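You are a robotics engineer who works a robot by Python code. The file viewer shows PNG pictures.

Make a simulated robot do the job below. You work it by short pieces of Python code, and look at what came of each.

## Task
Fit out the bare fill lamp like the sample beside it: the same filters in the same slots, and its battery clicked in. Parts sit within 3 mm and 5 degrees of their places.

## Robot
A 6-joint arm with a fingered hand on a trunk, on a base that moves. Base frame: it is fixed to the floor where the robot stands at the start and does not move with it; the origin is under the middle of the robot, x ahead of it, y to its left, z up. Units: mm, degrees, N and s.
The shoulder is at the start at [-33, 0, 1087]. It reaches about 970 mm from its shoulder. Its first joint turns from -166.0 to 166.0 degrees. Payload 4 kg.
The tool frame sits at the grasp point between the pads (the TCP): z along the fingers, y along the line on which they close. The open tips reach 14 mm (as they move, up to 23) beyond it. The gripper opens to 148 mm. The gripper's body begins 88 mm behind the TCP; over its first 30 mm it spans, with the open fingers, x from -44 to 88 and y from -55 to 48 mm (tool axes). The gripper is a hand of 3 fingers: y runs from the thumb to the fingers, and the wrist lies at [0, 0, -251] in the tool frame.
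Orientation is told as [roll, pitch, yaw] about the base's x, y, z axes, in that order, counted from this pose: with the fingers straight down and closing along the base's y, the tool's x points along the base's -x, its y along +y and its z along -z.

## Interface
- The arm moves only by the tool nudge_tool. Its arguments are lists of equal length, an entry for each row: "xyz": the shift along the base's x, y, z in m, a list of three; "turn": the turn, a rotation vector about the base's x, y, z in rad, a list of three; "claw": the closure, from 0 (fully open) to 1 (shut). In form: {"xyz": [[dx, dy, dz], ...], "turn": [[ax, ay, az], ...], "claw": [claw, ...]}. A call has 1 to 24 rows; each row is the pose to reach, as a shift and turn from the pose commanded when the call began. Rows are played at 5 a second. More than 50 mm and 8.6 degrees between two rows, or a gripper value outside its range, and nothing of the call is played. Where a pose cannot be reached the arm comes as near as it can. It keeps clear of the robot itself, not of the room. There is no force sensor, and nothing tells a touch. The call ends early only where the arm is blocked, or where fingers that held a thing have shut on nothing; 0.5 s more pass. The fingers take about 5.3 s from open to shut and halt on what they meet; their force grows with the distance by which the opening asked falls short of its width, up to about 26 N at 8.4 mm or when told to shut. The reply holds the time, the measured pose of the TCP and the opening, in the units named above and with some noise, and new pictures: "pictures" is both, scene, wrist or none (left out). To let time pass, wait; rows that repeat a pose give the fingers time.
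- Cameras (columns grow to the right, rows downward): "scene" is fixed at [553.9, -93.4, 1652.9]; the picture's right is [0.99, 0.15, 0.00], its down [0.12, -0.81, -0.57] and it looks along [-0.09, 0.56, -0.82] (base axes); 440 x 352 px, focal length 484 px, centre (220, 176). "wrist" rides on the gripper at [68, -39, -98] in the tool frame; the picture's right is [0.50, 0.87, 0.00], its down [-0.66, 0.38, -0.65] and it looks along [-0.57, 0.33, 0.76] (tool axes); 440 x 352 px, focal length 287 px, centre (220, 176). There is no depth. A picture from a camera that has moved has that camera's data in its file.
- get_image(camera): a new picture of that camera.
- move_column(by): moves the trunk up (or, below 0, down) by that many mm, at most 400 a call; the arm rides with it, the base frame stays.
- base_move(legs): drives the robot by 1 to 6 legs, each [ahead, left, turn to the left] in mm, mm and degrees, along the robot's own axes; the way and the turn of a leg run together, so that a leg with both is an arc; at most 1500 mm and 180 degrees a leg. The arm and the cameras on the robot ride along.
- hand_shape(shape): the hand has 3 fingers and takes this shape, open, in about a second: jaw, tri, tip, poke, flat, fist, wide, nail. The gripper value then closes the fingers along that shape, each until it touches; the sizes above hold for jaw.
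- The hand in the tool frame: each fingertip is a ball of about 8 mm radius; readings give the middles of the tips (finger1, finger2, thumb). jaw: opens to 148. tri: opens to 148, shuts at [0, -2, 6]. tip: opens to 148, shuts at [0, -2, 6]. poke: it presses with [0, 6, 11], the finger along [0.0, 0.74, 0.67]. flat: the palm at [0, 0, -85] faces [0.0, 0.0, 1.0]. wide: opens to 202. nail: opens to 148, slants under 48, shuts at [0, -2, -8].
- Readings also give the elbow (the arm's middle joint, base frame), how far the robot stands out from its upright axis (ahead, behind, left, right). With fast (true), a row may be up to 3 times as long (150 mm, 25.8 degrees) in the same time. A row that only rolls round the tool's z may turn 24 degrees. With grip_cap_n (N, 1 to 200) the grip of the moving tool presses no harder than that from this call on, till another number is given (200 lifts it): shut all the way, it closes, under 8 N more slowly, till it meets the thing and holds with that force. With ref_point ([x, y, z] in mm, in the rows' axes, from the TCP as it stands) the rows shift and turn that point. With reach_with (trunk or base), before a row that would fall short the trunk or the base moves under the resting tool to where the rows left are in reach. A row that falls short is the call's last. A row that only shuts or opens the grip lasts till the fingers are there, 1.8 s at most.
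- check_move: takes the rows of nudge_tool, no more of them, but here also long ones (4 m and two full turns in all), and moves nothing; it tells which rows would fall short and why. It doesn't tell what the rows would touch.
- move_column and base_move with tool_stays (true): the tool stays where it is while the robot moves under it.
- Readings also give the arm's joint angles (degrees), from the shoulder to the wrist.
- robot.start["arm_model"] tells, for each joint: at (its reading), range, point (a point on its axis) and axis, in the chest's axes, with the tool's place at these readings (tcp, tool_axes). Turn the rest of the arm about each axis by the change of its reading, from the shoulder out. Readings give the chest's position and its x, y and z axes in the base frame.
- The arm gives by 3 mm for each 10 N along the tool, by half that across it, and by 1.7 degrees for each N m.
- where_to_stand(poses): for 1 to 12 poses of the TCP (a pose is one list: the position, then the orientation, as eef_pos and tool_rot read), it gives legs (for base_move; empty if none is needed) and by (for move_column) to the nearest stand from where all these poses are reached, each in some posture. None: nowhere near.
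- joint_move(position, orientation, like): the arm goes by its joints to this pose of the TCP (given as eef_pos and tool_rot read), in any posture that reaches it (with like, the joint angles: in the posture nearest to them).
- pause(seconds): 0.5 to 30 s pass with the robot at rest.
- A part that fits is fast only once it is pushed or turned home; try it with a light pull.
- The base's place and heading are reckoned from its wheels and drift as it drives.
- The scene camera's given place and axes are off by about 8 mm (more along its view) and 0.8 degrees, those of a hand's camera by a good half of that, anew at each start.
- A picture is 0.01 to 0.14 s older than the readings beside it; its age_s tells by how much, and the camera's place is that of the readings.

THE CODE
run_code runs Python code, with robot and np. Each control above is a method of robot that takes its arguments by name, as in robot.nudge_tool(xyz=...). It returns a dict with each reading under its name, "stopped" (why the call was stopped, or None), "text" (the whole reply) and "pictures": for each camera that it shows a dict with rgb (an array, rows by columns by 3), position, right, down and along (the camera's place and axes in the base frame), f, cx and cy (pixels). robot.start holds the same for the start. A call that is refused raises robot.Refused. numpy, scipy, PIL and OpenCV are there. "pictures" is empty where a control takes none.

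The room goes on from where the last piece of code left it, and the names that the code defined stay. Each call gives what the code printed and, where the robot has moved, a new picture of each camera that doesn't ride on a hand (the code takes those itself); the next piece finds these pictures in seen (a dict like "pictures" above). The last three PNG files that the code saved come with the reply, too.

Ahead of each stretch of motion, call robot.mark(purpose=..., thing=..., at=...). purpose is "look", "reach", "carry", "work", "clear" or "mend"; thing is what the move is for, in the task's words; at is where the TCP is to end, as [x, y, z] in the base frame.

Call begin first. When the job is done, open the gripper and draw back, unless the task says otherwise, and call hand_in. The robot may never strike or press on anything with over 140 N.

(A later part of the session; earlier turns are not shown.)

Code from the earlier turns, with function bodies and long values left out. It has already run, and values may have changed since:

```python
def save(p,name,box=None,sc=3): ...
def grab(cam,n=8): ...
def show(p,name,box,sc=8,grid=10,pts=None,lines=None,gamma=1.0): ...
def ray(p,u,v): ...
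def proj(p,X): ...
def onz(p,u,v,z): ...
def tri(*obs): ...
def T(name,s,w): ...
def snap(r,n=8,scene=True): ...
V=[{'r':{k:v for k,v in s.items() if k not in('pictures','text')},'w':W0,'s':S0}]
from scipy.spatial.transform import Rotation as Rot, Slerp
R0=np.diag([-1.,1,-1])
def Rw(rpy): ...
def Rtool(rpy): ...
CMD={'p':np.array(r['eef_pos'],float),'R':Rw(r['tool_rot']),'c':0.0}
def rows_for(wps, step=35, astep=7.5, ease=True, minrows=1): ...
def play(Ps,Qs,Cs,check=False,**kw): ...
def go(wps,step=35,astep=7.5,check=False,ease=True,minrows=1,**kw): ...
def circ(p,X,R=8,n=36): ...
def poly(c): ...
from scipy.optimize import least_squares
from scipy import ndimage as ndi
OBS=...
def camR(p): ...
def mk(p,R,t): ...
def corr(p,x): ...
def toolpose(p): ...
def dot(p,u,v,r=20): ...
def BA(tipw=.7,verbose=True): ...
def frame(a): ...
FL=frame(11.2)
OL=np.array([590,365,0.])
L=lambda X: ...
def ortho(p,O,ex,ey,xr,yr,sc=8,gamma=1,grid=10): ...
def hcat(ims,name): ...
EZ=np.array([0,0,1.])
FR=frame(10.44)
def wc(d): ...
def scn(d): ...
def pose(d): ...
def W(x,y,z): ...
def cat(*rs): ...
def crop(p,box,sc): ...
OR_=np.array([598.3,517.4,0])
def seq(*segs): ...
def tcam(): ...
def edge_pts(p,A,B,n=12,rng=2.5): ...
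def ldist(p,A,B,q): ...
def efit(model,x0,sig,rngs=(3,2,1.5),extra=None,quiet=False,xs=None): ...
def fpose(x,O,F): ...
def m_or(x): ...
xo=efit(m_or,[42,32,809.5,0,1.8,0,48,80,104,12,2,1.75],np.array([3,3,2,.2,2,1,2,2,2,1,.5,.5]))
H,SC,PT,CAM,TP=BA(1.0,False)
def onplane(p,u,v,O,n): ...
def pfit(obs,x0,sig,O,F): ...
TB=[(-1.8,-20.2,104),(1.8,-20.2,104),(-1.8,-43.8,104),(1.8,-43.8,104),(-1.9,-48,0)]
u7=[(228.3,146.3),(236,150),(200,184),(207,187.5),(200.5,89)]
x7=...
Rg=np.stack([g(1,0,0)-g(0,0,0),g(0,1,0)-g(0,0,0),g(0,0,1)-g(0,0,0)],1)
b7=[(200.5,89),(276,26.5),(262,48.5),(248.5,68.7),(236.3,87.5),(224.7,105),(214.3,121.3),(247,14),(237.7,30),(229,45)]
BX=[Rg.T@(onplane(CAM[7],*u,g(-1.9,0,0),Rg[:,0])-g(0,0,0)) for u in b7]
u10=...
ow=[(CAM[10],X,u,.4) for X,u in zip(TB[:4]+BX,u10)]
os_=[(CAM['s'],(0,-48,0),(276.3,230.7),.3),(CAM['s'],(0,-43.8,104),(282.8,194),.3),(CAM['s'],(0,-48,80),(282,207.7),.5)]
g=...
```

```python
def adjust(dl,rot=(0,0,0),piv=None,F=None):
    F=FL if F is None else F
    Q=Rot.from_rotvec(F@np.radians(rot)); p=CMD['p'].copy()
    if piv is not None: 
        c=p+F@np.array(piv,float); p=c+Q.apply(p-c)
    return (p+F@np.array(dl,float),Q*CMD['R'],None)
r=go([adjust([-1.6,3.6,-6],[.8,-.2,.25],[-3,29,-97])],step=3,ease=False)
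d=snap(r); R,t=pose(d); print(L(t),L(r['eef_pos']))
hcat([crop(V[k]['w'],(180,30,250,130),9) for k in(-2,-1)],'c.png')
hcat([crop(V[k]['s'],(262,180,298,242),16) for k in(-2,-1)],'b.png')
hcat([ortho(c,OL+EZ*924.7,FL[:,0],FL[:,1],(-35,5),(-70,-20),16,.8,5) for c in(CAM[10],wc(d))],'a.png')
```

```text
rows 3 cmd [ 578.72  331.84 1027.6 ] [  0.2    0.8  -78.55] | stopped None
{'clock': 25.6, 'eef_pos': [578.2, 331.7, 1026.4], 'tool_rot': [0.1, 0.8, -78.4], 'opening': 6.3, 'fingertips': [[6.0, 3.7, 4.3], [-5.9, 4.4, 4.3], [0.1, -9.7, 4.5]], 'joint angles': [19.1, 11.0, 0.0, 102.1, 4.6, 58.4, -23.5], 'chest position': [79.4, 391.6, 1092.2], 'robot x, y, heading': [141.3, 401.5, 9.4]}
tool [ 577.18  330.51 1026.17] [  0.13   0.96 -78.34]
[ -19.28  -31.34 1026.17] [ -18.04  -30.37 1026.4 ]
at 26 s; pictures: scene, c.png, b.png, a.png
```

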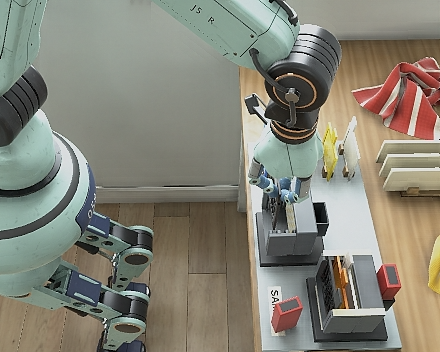

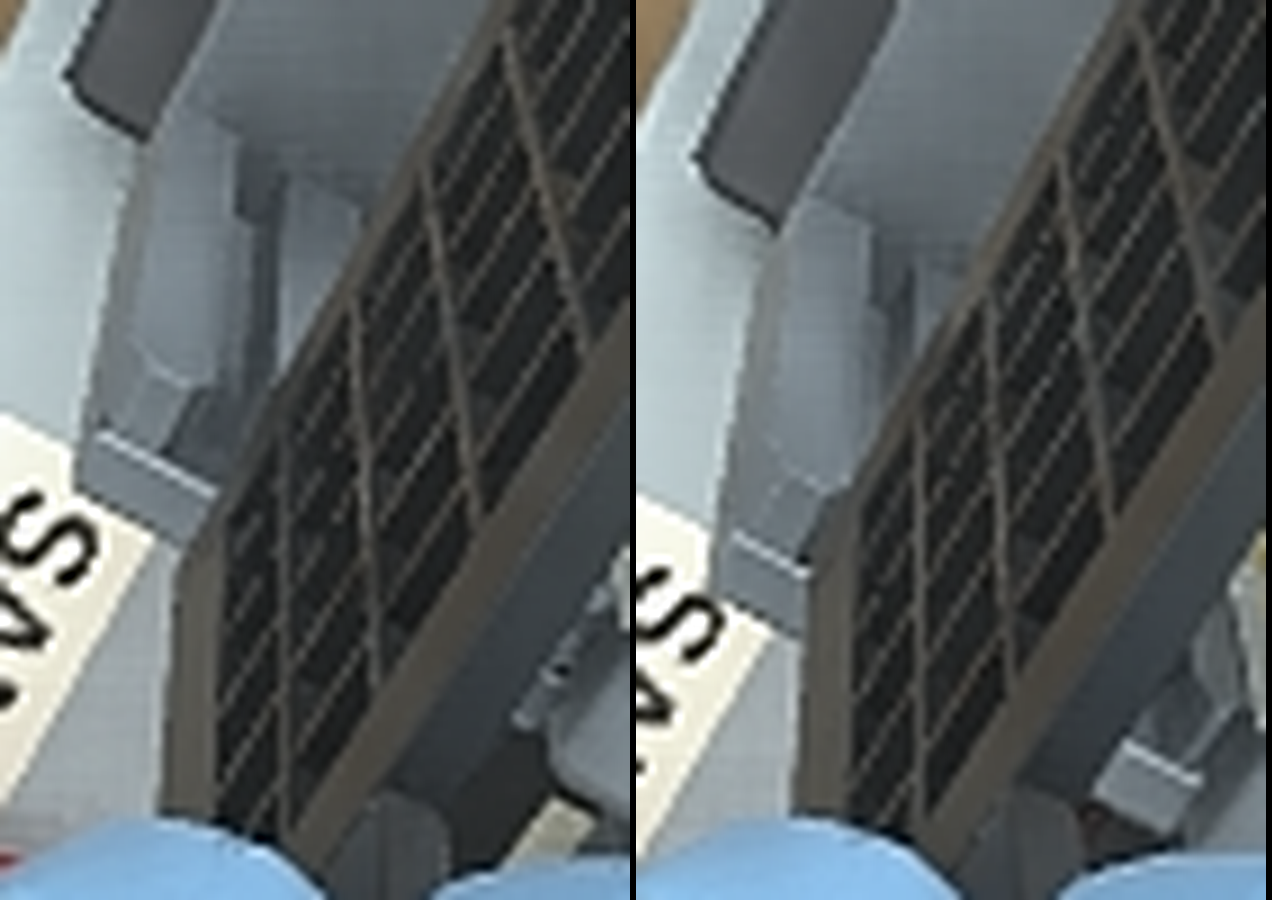

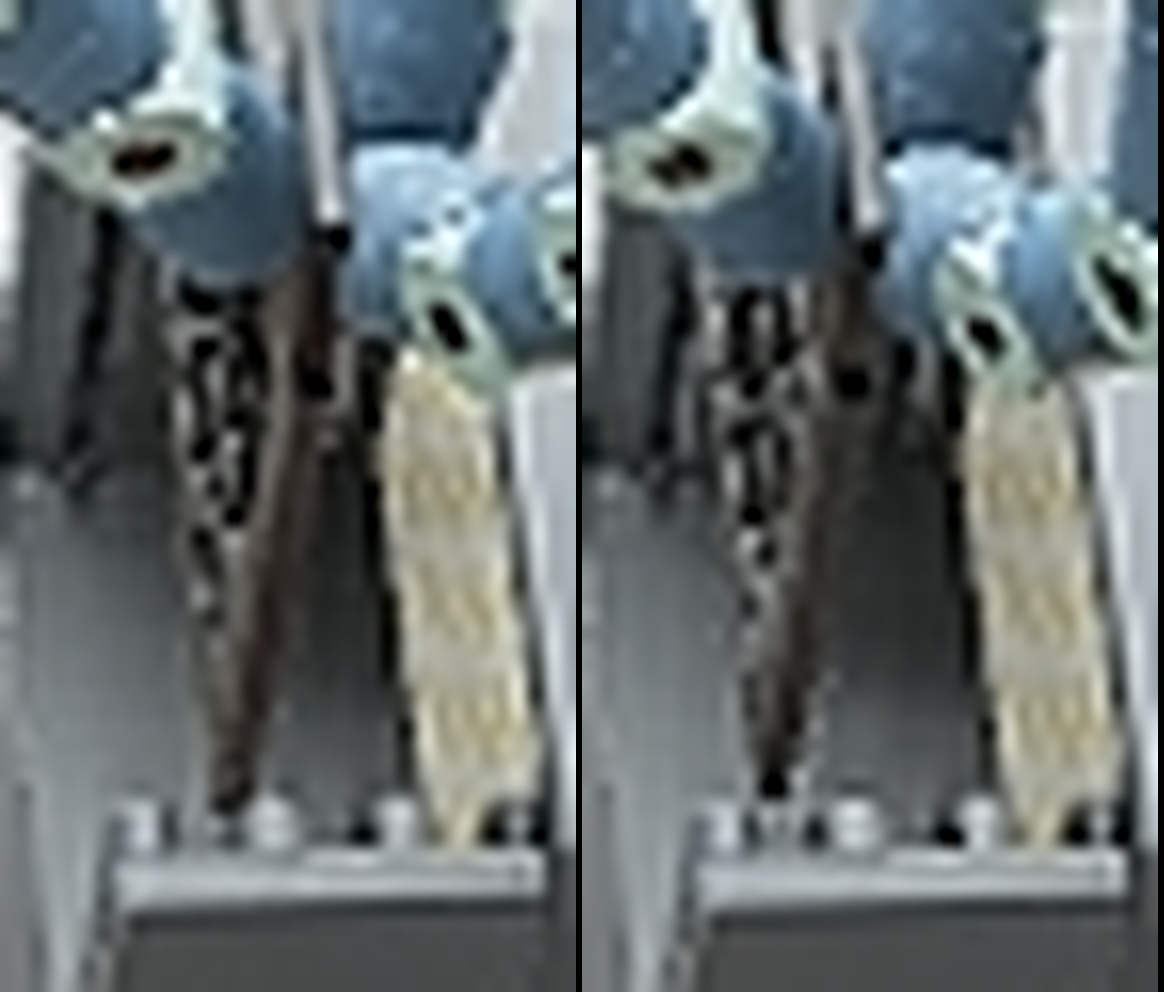

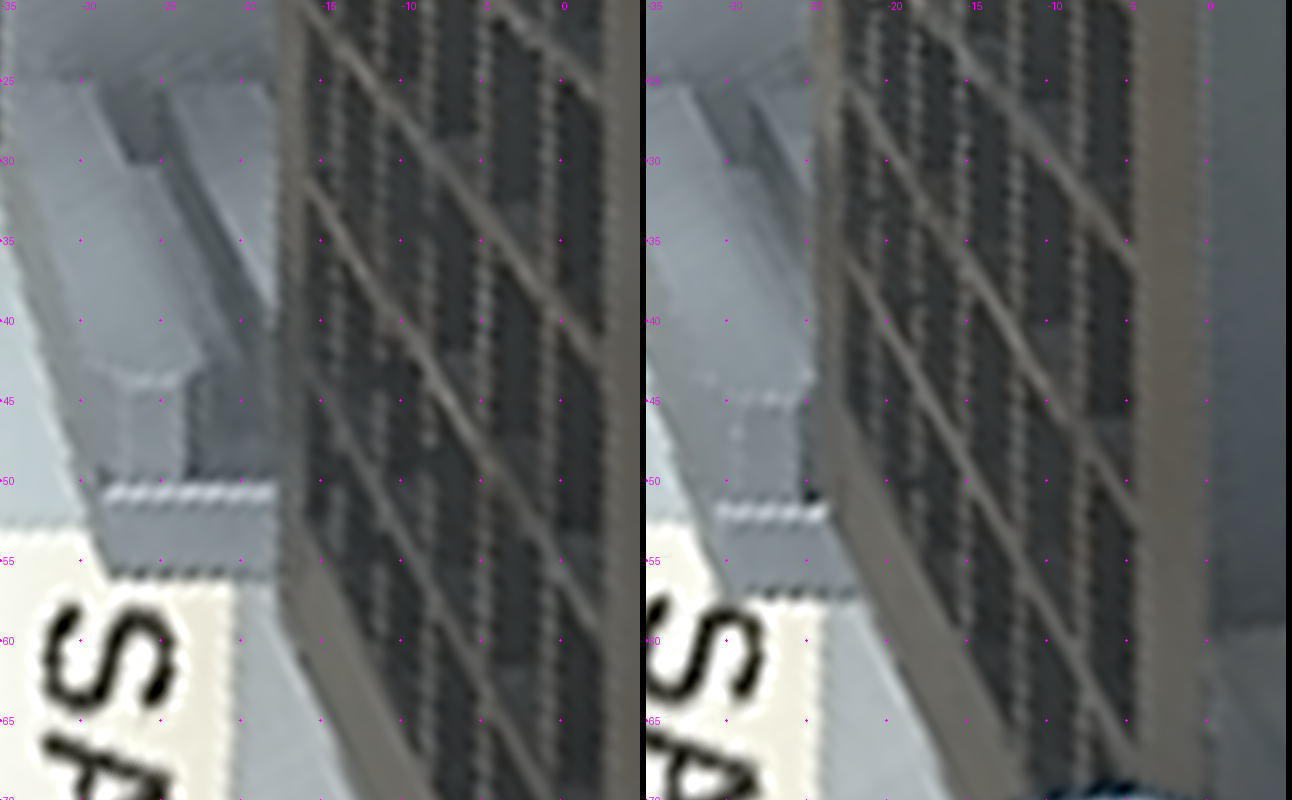

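```python
AM=robot.start['arm_model']
def FK(q,cp,ca):
    R=np.eye(3);t=np.zeros(3)
    for i in range(7):
        ax=np.array(AM['axis'][i]); 
        if not ax.any(): continue
        Ri=Rot.from_rotvec(ax/np.linalg.norm(ax)*np.radians(q[i]-AM['at'][i])).as_matrix(); pt=np.array(AM['point'][i])
        t=t+R@(pt-Ri@pt); R=R@Ri
    C=np.array(ca).T
    return C@(R@AM['tcp']+t)+cp, C@R@np.array(AM['tool_axes']).T
def IK(p,Q,q0,cp,ca):
    def f(q):
        a,b=FK(q,cp,ca); return np.r_[a-p,Rot.from_matrix(b@(Q.as_matrix()@R0).T).as_rotvec()*300,q[2]]
    return least_squares(f,np.array(q0,float)).x
cm={2:([522.3,561,1065],[0,0,-40]),3:([602.3,523,985],[0,0,-80]),4:([602.41,518.33,909.5],[0,0,-79.6]),5:([603.02,518.85,909.5],[0,0,-79.6]),7:([598.35,517.1,909],[0,0,-79.5]),9:([598.35,517.1,917],[0,0,-79.5]),10:([580.93,329.97,1034],[0,0,-78.8]),11:([578.72,331.84,1027.6],[.2,.8,-78.55])}
for k,(p,e) in cm.items():
    rr=V[k]['r'];q=np.array(rr['joint angles']);a,b=FK(q,rr['chest position'],rr['chest axes'])
    R,t=toolpose(V[k]['w']); t=(t+rr['eef_pos'])/2
    qc=IK(p,Rw(e),q,rr['chest position'],rr['chest axes']); qa=IK(t,Rot.from_matrix(R@R0),q,rr['chest position'],rr['chest axes'])
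    print(k,'err',t-p,'FKerr',a-p,'\n   q-qc',q-qc,'qa-qc',qa-qc)
```

```text
2 err [ 0.09 -0.38 -0.31] FKerr [ 0.67 -0.58 -0.22] 
   q-qc [ 0.23  0.12  0.   -0.13  0.25  0.09 -0.35] qa-qc [ 0.16  0.07 -0.   -0.04  0.21  0.06 -0.31]
3 err [-0.39  0.21  0.05] FKerr [0.14 0.1  0.37] 
   q-qc [ 0.05  0.12  0.   -0.27  0.15  0.36 -0.13] qa-qc [-0.06  0.11  0.   -0.19 -0.06  0.34  0.13]
4 err [-1.49 -1.15  0.26] FKerr [-0.97 -0.88  0.19] 
   q-qc [ 0.09 -0.04 -0.    0.04  0.07  0.22  0.16] qa-qc [ 0.1  -0.11  0.    0.15  0.07  0.19  0.19]
5 err [-2.29 -1.42 -0.51] FKerr [-1.24 -1.29  0.3 ] 
   q-qc [ 0.13 -0.05  0.    0.02  0.08  0.34  0.12] qa-qc [ 0.12 -0.12  0.    0.33  0.1   0.05  0.06]
7 err [-0.19 -0.37 -0.27] FKerr [ 0.83 -0.11  0.05] 
   q-qc [ 0.06 -0.01 -0.    0.01  0.07 -0.19 -0.22] qa-qc [ 0.05 -0.   -0.    0.07  0.06 -0.06 -0.23]
9 err [ 0.53 -0.1  -0.74] FKerr [ 0.73 -0.3  -0.84] 
   q-qc [ 0.07  0.16 -0.   -0.13  0.06 -0.02 -0.21] qa-qc [ 0.06  0.15 -0.   -0.11  0.09  0.   -0.16]
10 err [ 1.63 -0.96 -1.98] FKerr [ 2.55 -1.11 -0.73] 
   q-qc [ 0.18  0.31 -0.   -0.31  0.24 -0.17 -0.31] qa-qc [ 0.2   0.31 -0.   -0.09  0.3  -0.31 -0.21]
11 err [-1.03 -0.74 -1.32] FKerr [ 0.82 -0.3  -1.69] 
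   q-qc [ 0.05  0.27  0.   -0.1   0.11 -0.1  -0.23] qa-qc [ 0.18  0.04 -0.    0.19  0.18 -0.09 -0.5 ]
at 26 s; pictures: none, as the robot has not moved
```

```python
def shiftcam(c,dl): return dict(c,position=c['position']+FL@np.array(dl,float))
c11=shiftcam(wc(V[11]),[2.0,1.3,0.1])
x10=pfit(ow,[-18,-2,935,0,0,0],[9]*6,OL,FL); g=fpose(x10,OL,FL)
def carry(X,c0,c1): return camR(c1)@camR(c0).T@(X-c0['position'])+c1['position']
for q in[(0,-48,0),(0,48,0),(0,-32,104)]: print(L(carry(g(*q),CAM[10],c11)))
print(L(onz(c11,200,93,924.7)),L(onz(CAM[10],200,93,924.7)))
hcat([ortho(c,OL+EZ*906.2,FL[:,0],FL[:,1],(55,95),(-35,30),12,.8,5) for c in(CAM[10],c11)],'a.png')
```

```text
x [-17.18  -5.27 934.12  -0.8    0.28  -0.32] sd [0.13 0.13 0.24 0.11 0.1  0.16]
 res [ 1.  -0.7  1.2  0.4 -2.4  1.5  0.9 -0.3 -0.1 -1.2 -1.3 -0.6  0.   0.3 -0.4  0.6 -0.1 -0.3 -0.2 -0.6  0.6 -0.3  0.5  2.2 -0.4 -0.1  0.9 -1.2]
[-20.38 -48.09 928.31]
[-20.83  47.9  928.29]
[ -19.76  -32.06 1032.31]
[-21.51 -49.81 924.7 ] [-17.49 -57.79 924.7 ]
at 26 s; pictures: a.png
```

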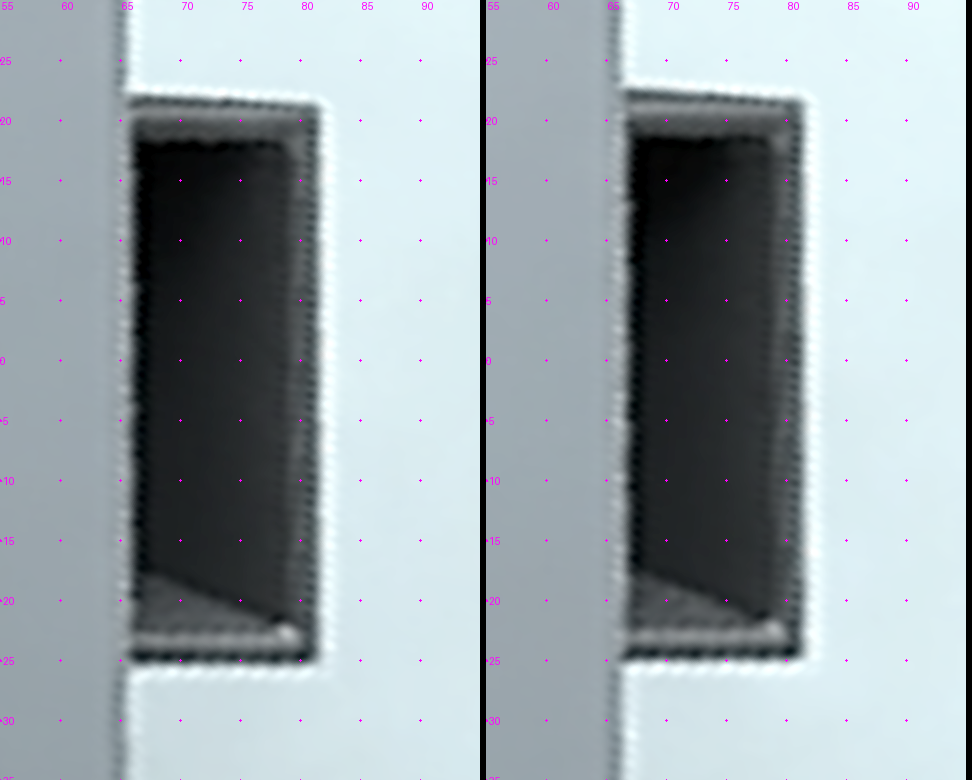

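```python
r=go([adjust([1.5,-1.4,-1.5],[0,0,-.15])],minrows=2,ease=False)
d=snap(r); R,t=pose(d); print(L(t),L(r['eef_pos']))
def patch(c,z,xr,yr,dx=0,dy=0,sc=3):
    xs=np.arange(*xr,1/sc);ys=np.arange(*yr,1/sc)
    X=OL+EZ*z+(xs[None,:,None]+dx)*FL[:,0]+(ys[:,None,None]+dy)*FL[:,1];uv=proj(c,X)-.5
    a=ndi.map_coordinates(ndi.gaussian_filter(c['rgb'].astype(float).mean(2),.6),[uv[...,1],uv[...,0]],order=1); a=a-a.mean(); return a/np.linalg.norm(a)
def match(c,ref,z,xr,yr):
    a=patch(ref,z,xr,yr); best=min(((least_squares(lambda s:(patch(c,z,xr,yr,*s)-a).ravel(),s0,diff_step=None,x_scale=1)) for s0 in([0,0],[1.2,1.2],[-1.2,-1.2],[1.2,-1.2],[-1.2,1.2])),key=lambda s:s.cost)
    return -best.x,round(1-best.cost,3)
for k in(11,12): print(match(wc(V[k]),CAM[10],924.7,(-27.5,-22.8),(-54.5,-42)),match(wc(V[k]),CAM[10],906.2,(72,86),(-30,-21.5)))
hcat([crop(V[k]['w'],(180,30,250,130),9) for k in(-2,-1)],'c.png')
hcat([crop(V[k]['s'],(262,180,298,242),16) for k in(-2,-1)],'b.png')
hcat([ortho(c,OL+EZ*924.7,FL[:,0],FL[:,1],(-35,5),(-70,-20),16,.8,5) for c in(CAM[10],wc(d))],'a.png')
for q in[(0,-48,0),(0,48,0),(0,-32,104)]: print(L(carry(g(*q),CAM[10],wc(d))))
```

```text
rows 2 cmd [ 580.46  330.76 1026.1 ] [  0.2   0.8 -78.7] | stopped None
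{'clock': 26.2, 'eef_pos': [580.5, 331.9, 1025.1], 'tool_rot': [0.1, 0.8, -78.4], 'opening': 7.0, 'fingertips': [[6.0, 3.7, 4.3], [-5.9, 4.4, 4.3], [0.1, -9.7, 4.5]], 'joint angles': [19.2, 11.2, 0.0, 101.9, 4.6, 58.4, -23.7], 'chest position': [79.5, 391.5, 1092.2], 'robot x, y, heading': [141.3, 401.5, 9.4]}
tool [ 579.66  331.35 1025.33] [  0.19   1.02 -78.33]
[ -16.68  -31.01 1025.33] [ -15.75  -30.62 1025.1 ]
(array([1.88, 1.29]), np.float64(0.967)) (array([2.15, 0.91]), np.float64(0.998))
(array([ 0.41, -0.29]), np.float64(0.972)) (array([ 0.42, -0.65]), np.float64(0.998))
[-19.68 -48.95 927.36]
[-20.16  47.05 927.44]
[ -19.17  -33.03 1031.37]
at 26 s; pictures: scene, c.png, b.png, a.png
```

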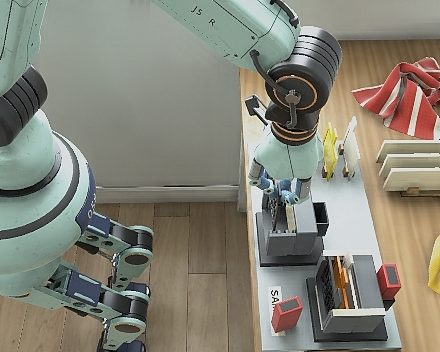

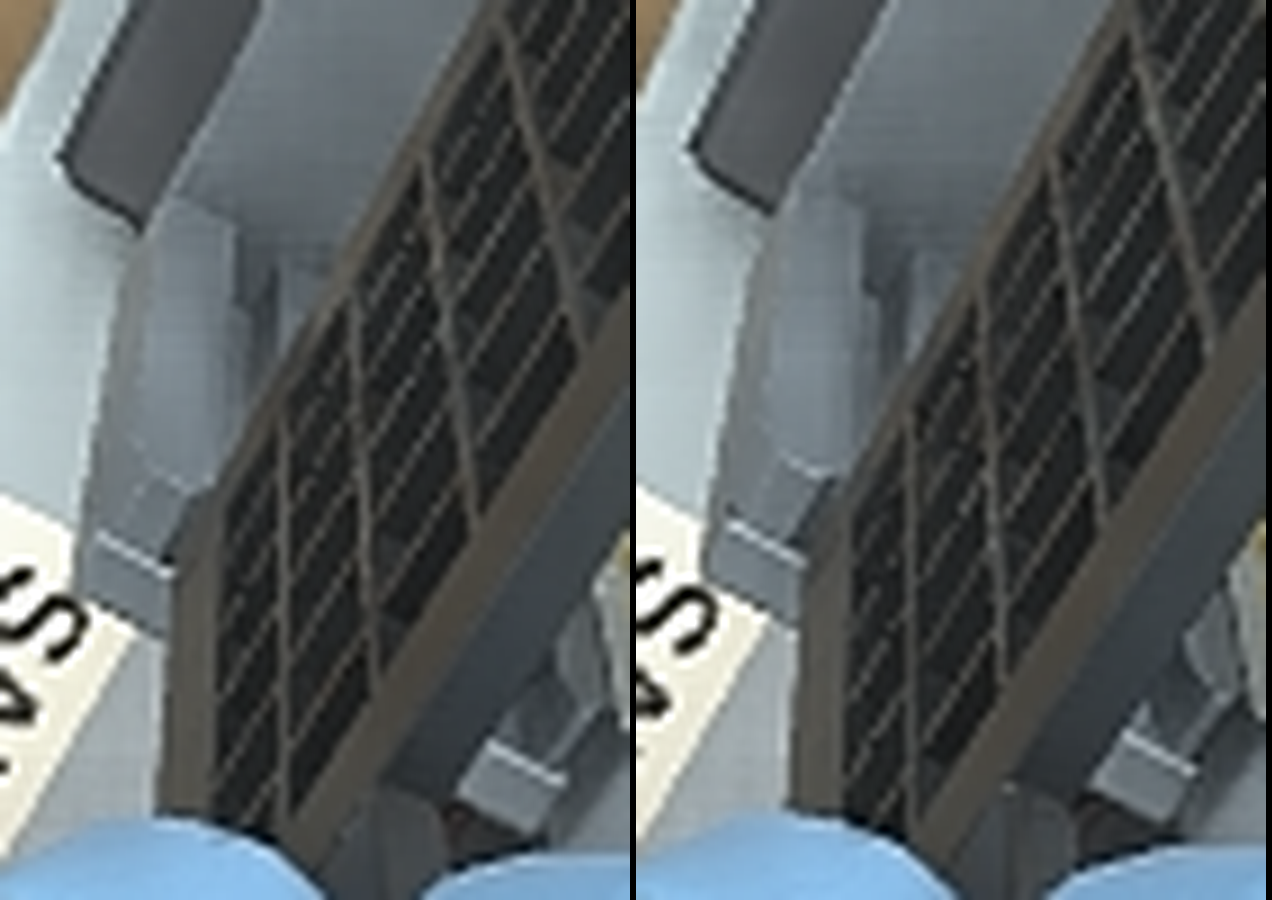

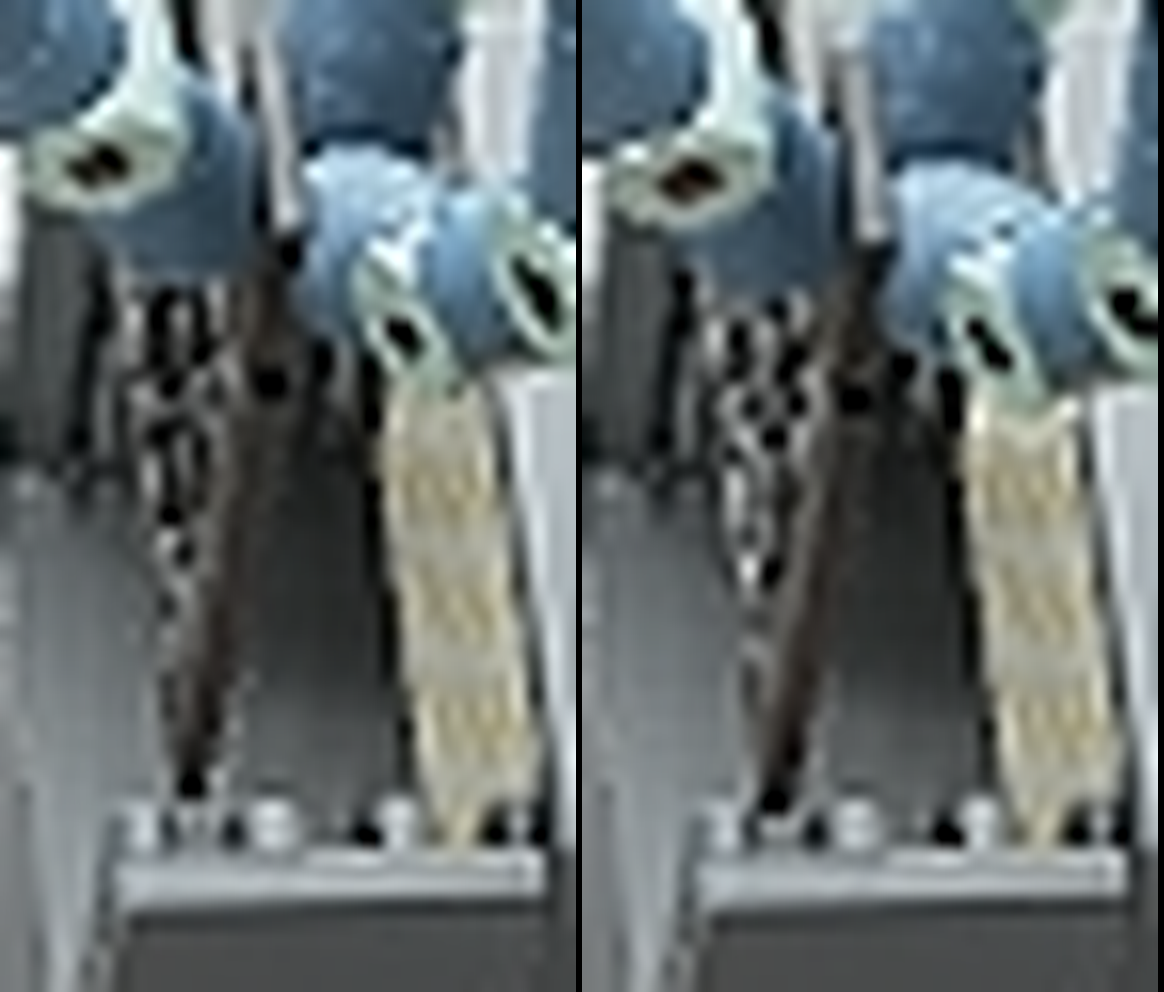

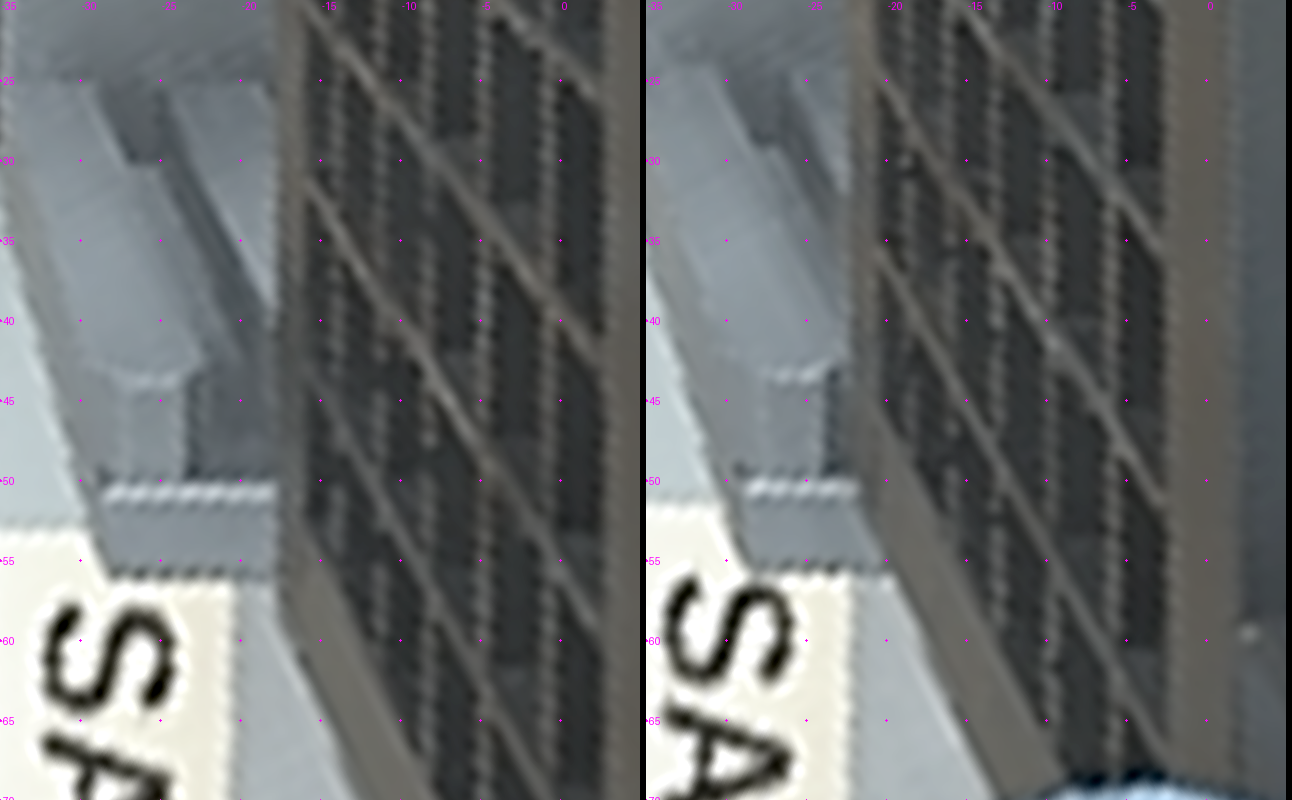

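```python
r=go([adjust([.6,-.1,-14])],step=3.5,ease=False)
d=snap(r); R,t=pose(d); print(L(t),L(r['eef_pos']))
def loc(d):
    a=match(wc(d),CAM[10],924.7,(-27.5,-22.8),(-54.5,-42));b=match(wc(d),CAM[10],906.2,(72,86),(-30,-21.5)); print(a,b)
loc(d)
hcat([crop(V[k]['w'],(180,30,260,195),7) for k in(-2,-1)],'c.png')
hcat([crop(V[k]['s'],(255,175,298,242),14) for k in(-2,-1)],'b.png')
for q in[(0,-48,0),(0,48,0),(0,-32,104)]: print(L(carry(g(*q),CAM[10],wc(d))))
```

```text
rows 5 cmd [ 581.07  330.77 1012.1 ] [  0.2   0.8 -78.7] | stopped None
{'clock': 27.6, 'eef_pos': [580.7, 330.2, 1011.7], 'tool_rot': [0.2, 0.9, -78.9], 'opening': 7.1, 'fingertips': [[6.0, 3.7, 4.3], [-5.9, 4.4, 4.3], [0.1, -9.7, 4.5]], 'joint angles': [19.2, 12.3, 0.0, 102.8, 4.7, 56.4, -23.3], 'chest position': [79.3, 391.6, 1092.2], 'robot x, y, heading': [141.3, 401.5, 9.4]}
tool [ 582.11  330.77 1012.69] [  0.26   0.93 -78.93]
[ -14.39  -32.05 1012.69] [ -15.88  -32.33 1011.7 ]
(array([-1.06,  0.08]), np.float64(0.937)) (array([-1.38, -0.25]), np.float64(0.997))
[-17.46 -50.12 914.74]
[-16.93  45.88 914.66]
[ -16.91  -34.04 1018.73]
at 28 s; pictures: scene, c.png, b.png
```

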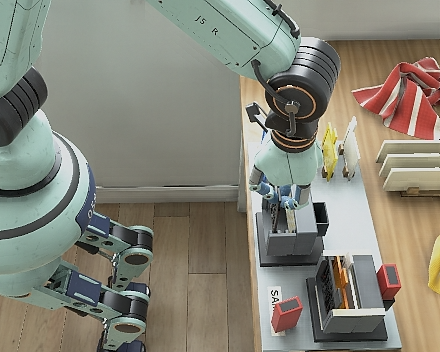

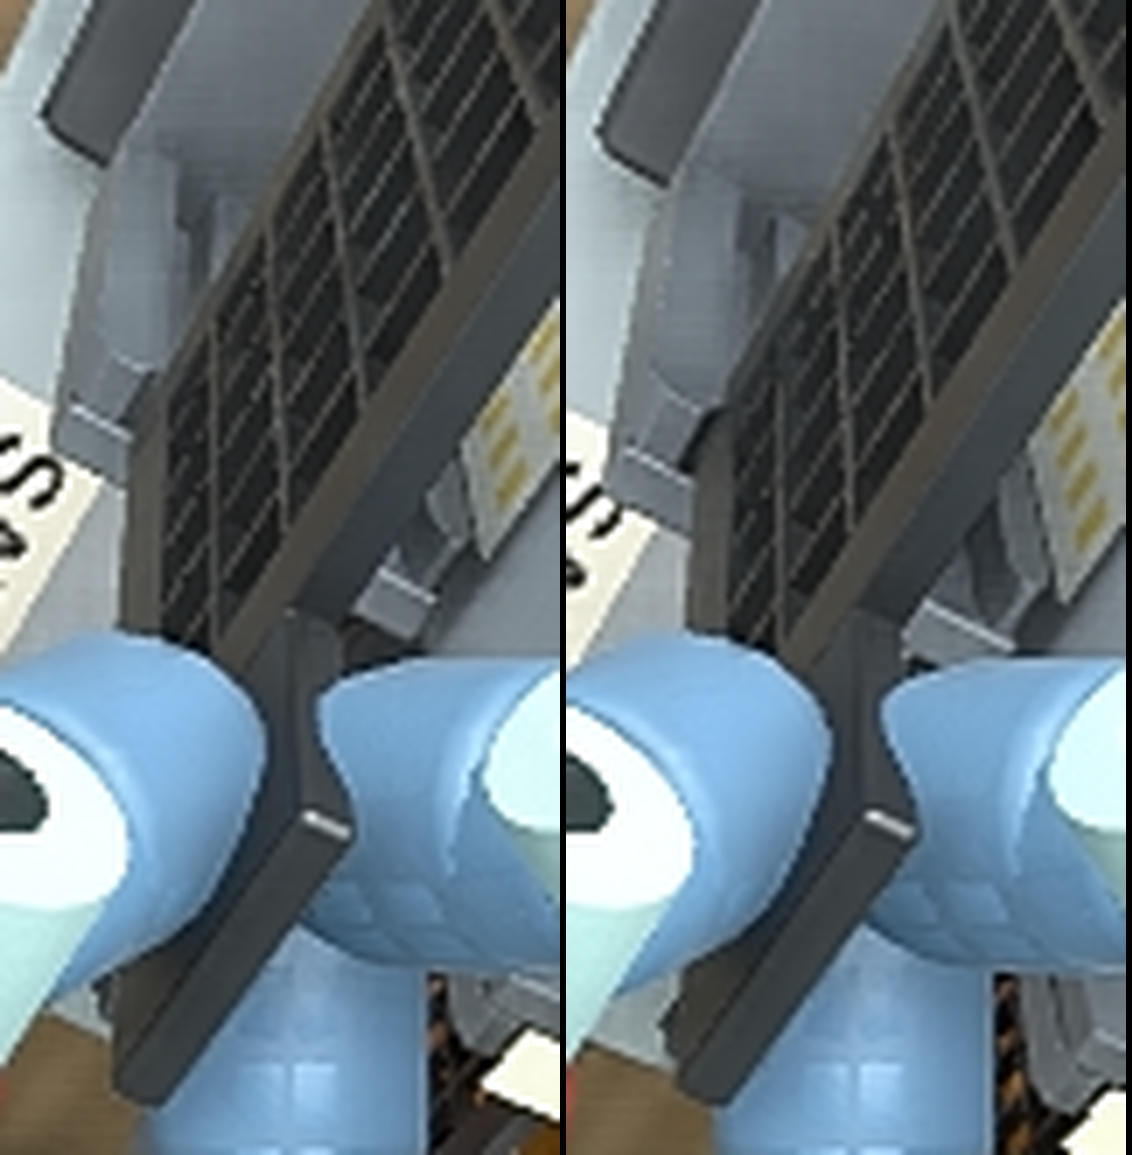

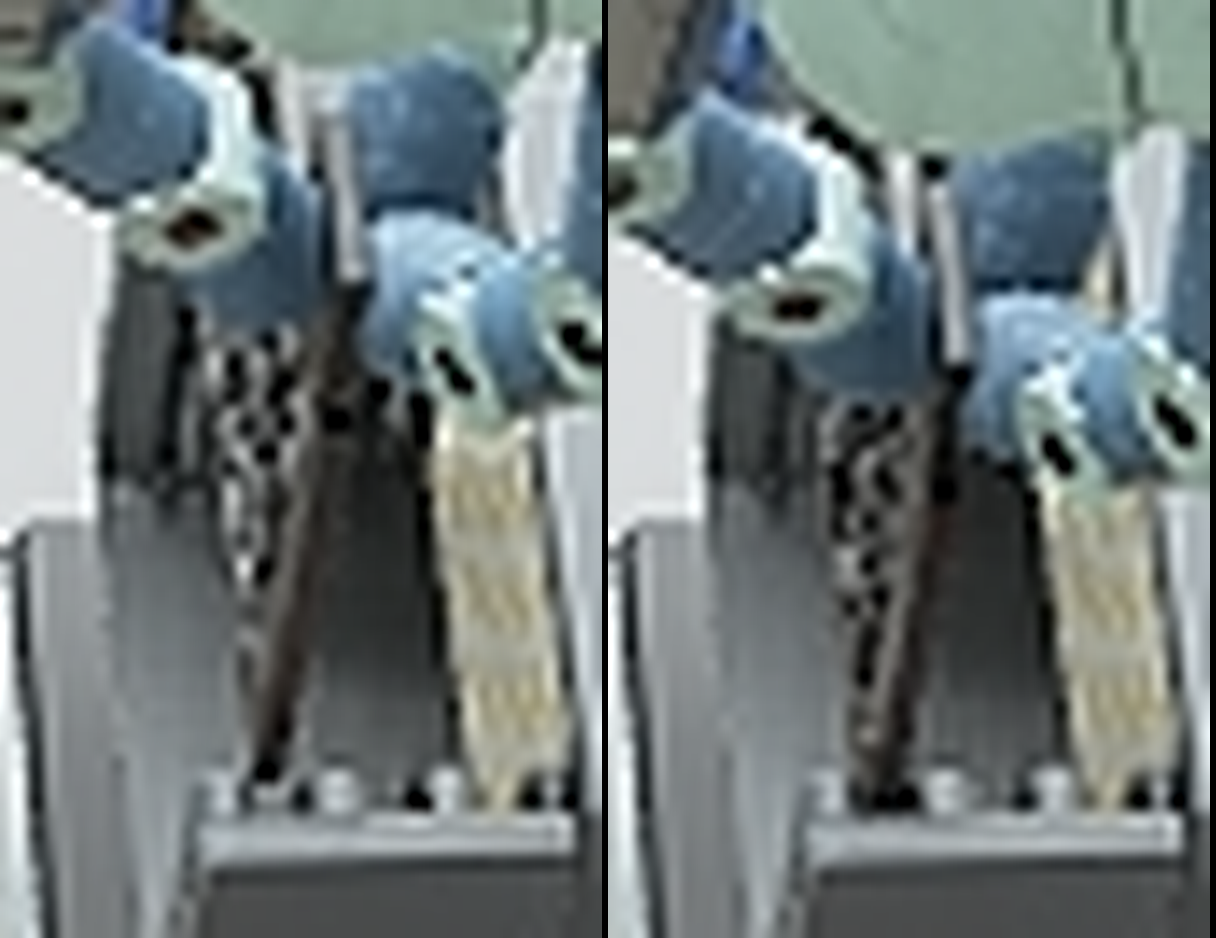

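```python
print(tri((CAM[10],271,225),(CAM[3],140,340),(CAM[0],164,295.5)),tri((CAM[10],288.3,209.5),(CAM[3],148,331),(CAM[0],177,297.5)),tri((CAM['s'],348.3,283),(CAM[0],146.5,288.3),(CAM[3],119,346.3)),tri((CAM['s'],345.3,267.7),(CAM[0],160.3,290.7),(CAM[10],254,225)))
r=go([adjust([-.4,.5,-10]),adjust([-.5,.6,-58])],step=6)
d=snap(r); R,t=pose(d); print(L(t),L(r['eef_pos']))
hcat([crop(V[k]['w'],(180,30,260,195),7) for k in(-2,-1)],'c.png')
hcat([crop(V[k]['s'],(255,175,298,242),14) for k in(-2,-1)],'b.png')
for q in[(0,-48,0),(0,48,0),(0,-32,104)]: print(L(carry(g(*q),CAM[10],wc(d))))
```

```text
(array([705.5, 260.2, 959.1]), [array([0.4, 0.2]), array([-0.4, -0.8]), array([-0.2,  0.4])]) (array([702.2, 283.3, 957.9]), [array([-0.1,  0.3]), array([ 0.1, -0.3]), array([0.1, 0.1])]) (array([698. , 225.7, 958.3]), [array([-0. , -0.3]), array([-0.4,  0.2]), array([-0. , -0.5])]) (array([693.4, 249.4, 958.5]), [array([0.1, 0.3]), array([0.3, 0.2]), array([-0.2, -0. ])])
rows 11 cmd [580.46 331.27 954.1 ] [  0.2   0.8 -78.7] | stopped None
{'clock': 30.0, 'eef_pos': [581.1, 331.4, 954.4], 'tool_rot': [0.2, 0.9, -78.9], 'opening': 7.3, 'fingertips': [[6.0, 3.7, 4.3], [-5.9, 4.4, 4.3], [0.1, -9.7, 4.5]], 'joint angles': [18.7, 16.8, 0.0, 106.7, 5.2, 47.9, -23.8], 'chest position': [79.5, 391.5, 1092.2], 'robot x, y, heading': [141.3, 401.5, 9.4]}
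tool [580.56 331.27 953.7 ] [  0.29   0.94 -78.84]
[-15.81 -31.25 953.7 ] [-15.26 -31.23 954.4 ]
[-18.79 -49.32 855.75]
[-18.41  46.68 855.69]
[-18.33 -33.25 959.74]
at 30 s; pictures: scene, c.png, b.png
```

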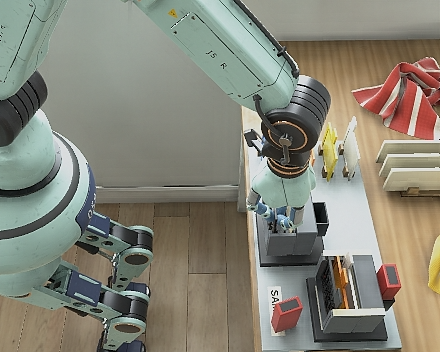

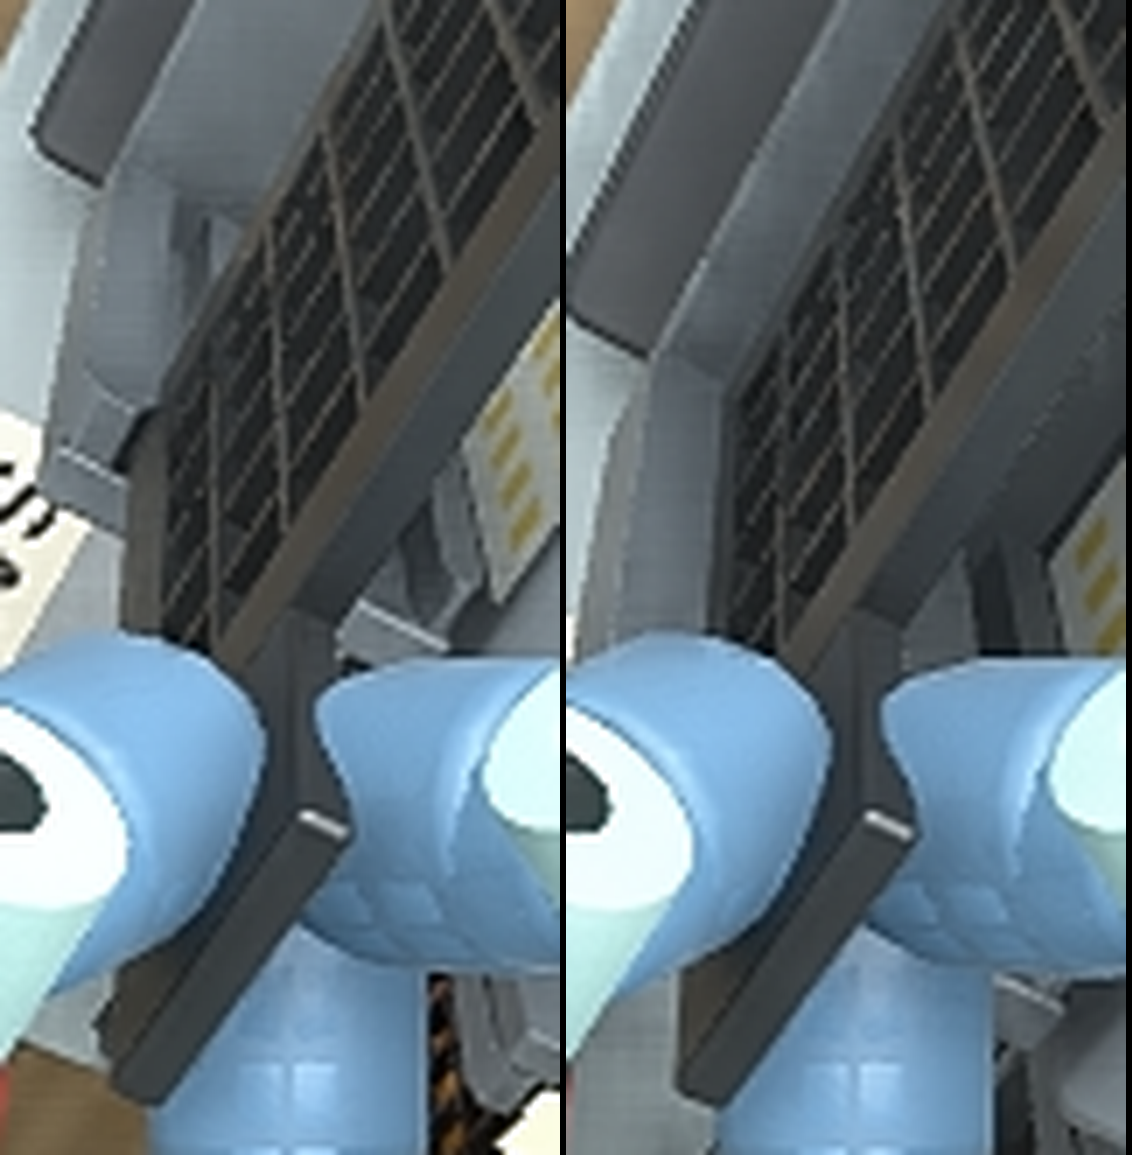

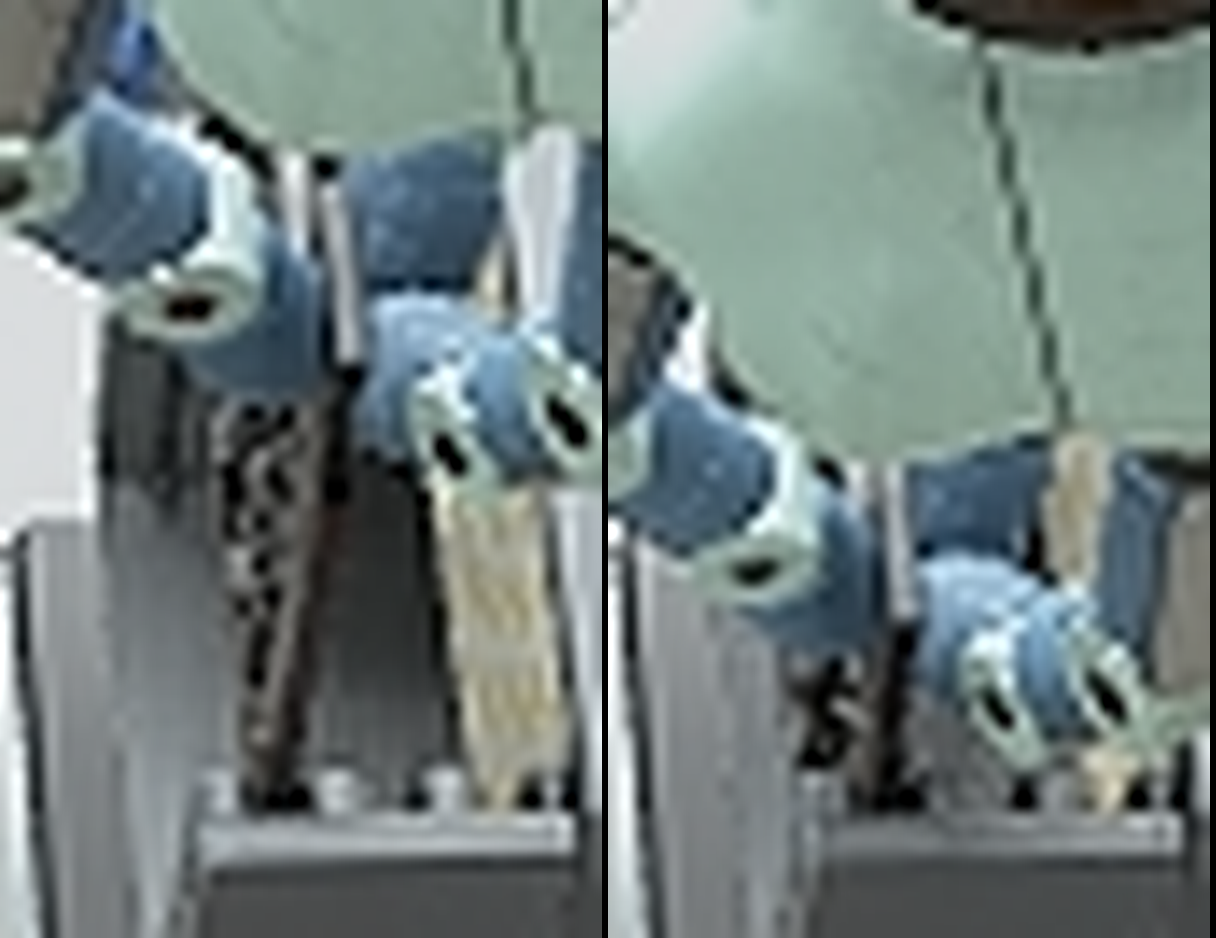

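```python
robot.mark(purpose='carry',thing='grid filter',at=(CMD['p']-[0,0,2]).tolist())
p=CMD['p']-[0,0,2]
r=play([p],[CMD['R']],[1])
robot.mark(purpose='clear',thing='grid filter',at=(p+[0,0,35]).tolist())
r=play(*seq(([(None,None,.86)],dict(ease=False)),([(p+[0,0,35],None,.8)],dict(step=12))))
d=snap(r); R,t=pose(d)
show(d['w'],'w.png',(120,0,400,260),4,grid=20,gamma=.8); show(d['s'],'s.png',(245,160,335,270),9)
```

```text
rows 1 cmd [580.46 331.27 952.1 ] [  0.2   0.8 -78.7] | stopped None
{'clock': 30.6, 'eef_pos': [581.6, 330.9, 951.8], 'tool_rot': [0.2, 0.9, -78.9], 'opening': 7.3, 'fingertips': [[6.0, 3.7, 4.3], [-5.9, 4.4, 4.3], [0.1, -9.7, 4.5]], 'joint angles': [18.7, 17.0, 0.0, 106.7, 5.3, 47.7, -23.8], 'chest position': [79.4, 391.6, 1092.2], 'robot x, y, heading': [141.3, 401.5, 9.4]}
rows 5 cmd [580.46 331.27 987.1 ] [  0.2   0.8 -78.7] | stopped None
{'clock': 32.7, 'eef_pos': [579.7, 331.1, 987.7], 'tool_rot': [0.1, 0.9, -78.9], 'opening': 29.9, 'fingertips': [[19.8, 11.5, 5.9], [-20.2, 10.7, 5.9], [0.4, -22.9, 5.1]], 'joint angles': [18.9, 14.0, 0.0, 104.7, 4.9, 52.8, -23.4], 'chest position': [79.3, 391.6, 1092.2], 'robot x, y, heading': [141.3, 401.5, 9.4]}
tool [579.6  331.2  987.82] [  0.12   0.91 -78.91]
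at 33 s; pictures: scene, w.png, s.png
```

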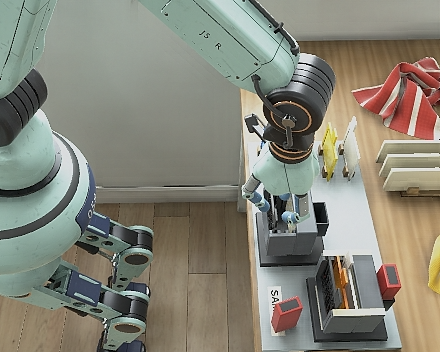

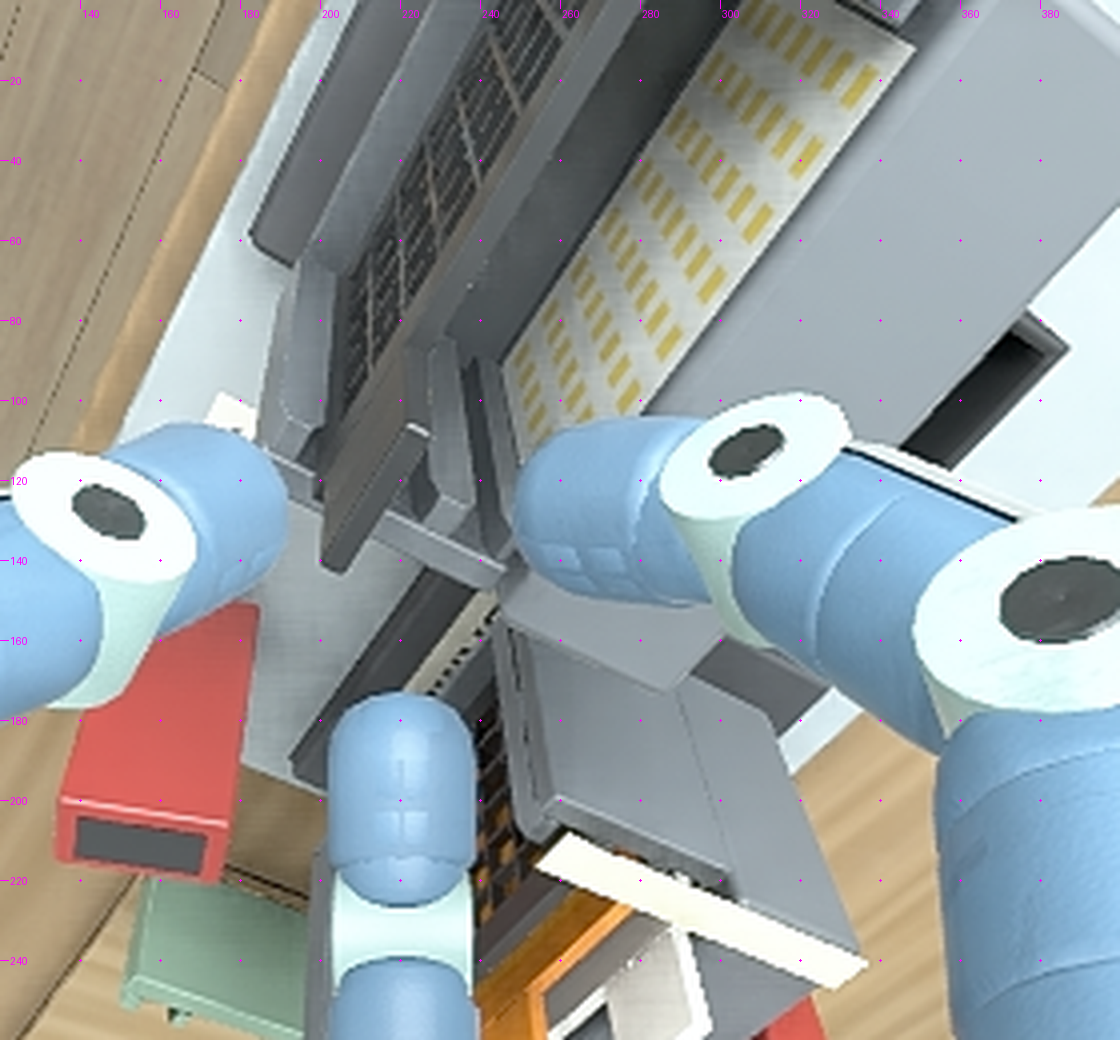

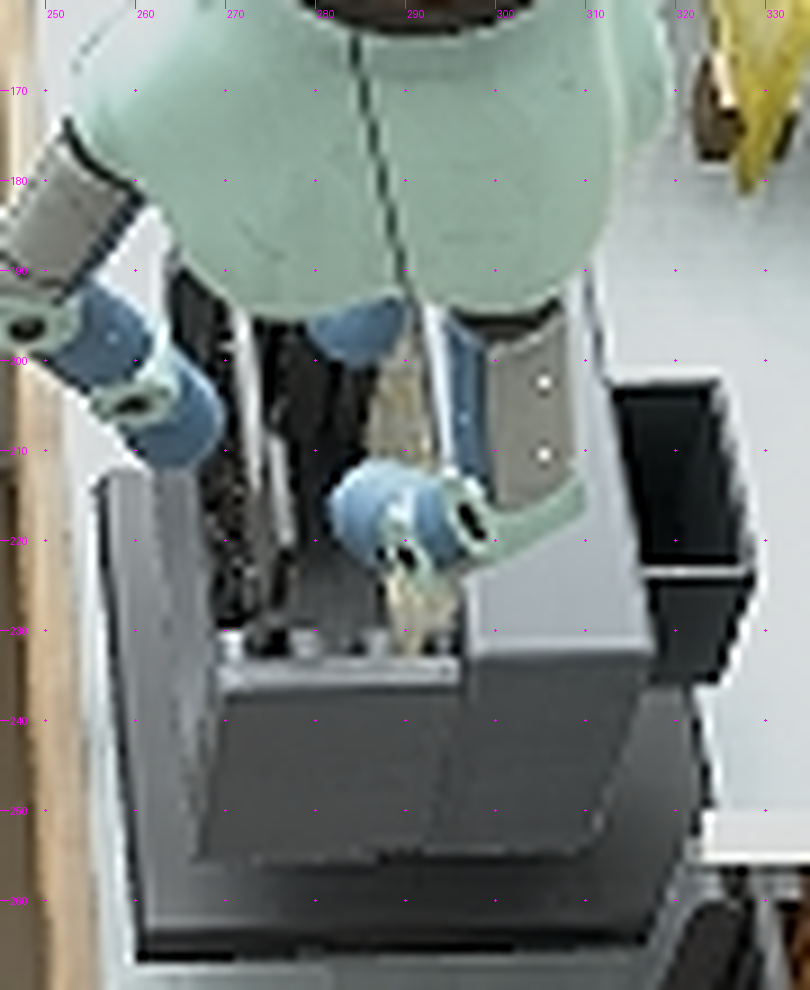

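```python
X,e=tri((wc(V[-1]),205.5,143.7),(CAM['s'],277.8,220.5)); print(L(X),e)
G=OR_+FR@[44.6,32.3,908.6]
robot.mark(purpose='reach',thing='orange filter',at=G.tolist())
r=play(*seq(([(G+[-10,-70,80],[0,0,-79.6],.79),(G+[0,-12,55],None,None),(G+[0,0,28],None,None)],dict(step=35)),([(G+[0,0,4],None,None)],dict(step=12,ease=False)),([(G,None,None)],dict(step=4,ease=False))))
d=snap(r); R,t=pose(d); print((t-OR_)@FR,(r['eef_pos']-OR_)@FR,len(V)-1)
show(d['w'],'w.png',(100,0,400,260),4,grid=10); save(d['s'],'s.png',(230,70,380,280),5)
```

```text
[-17.17 -45.02 958.3 ] [array([0.8, 0.4]), array([-0.3,  0.1])]
rows 12 cmd [636.31 557.25 908.6 ] [  0.    0.  -79.6] | stopped None
{'clock': 35.3, 'eef_pos': [637.3, 556.8, 908.0], 'tool_rot': [-0.2, 0.2, -79.5], 'opening': 29.8, 'fingertips': [[19.8, 11.5, 5.9], [-20.2, 10.7, 5.9], [0.4, -22.9, 5.1]], 'joint angles': [-7.7, 30.1, 0.0, 91.2, -1.4, 49.8, 7.3], 'chest position': [79.4, 391.5, 1092.2], 'robot x, y, heading': [141.3, 401.5, 9.4]}
tool [637.26 556.54 907.34] [ -0.3    0.04 -79.31]
[ 45.41  31.44 907.34] [ 45.49  31.68 908.  ] 16
at 35 s; pictures: scene, w.png, s.png
```

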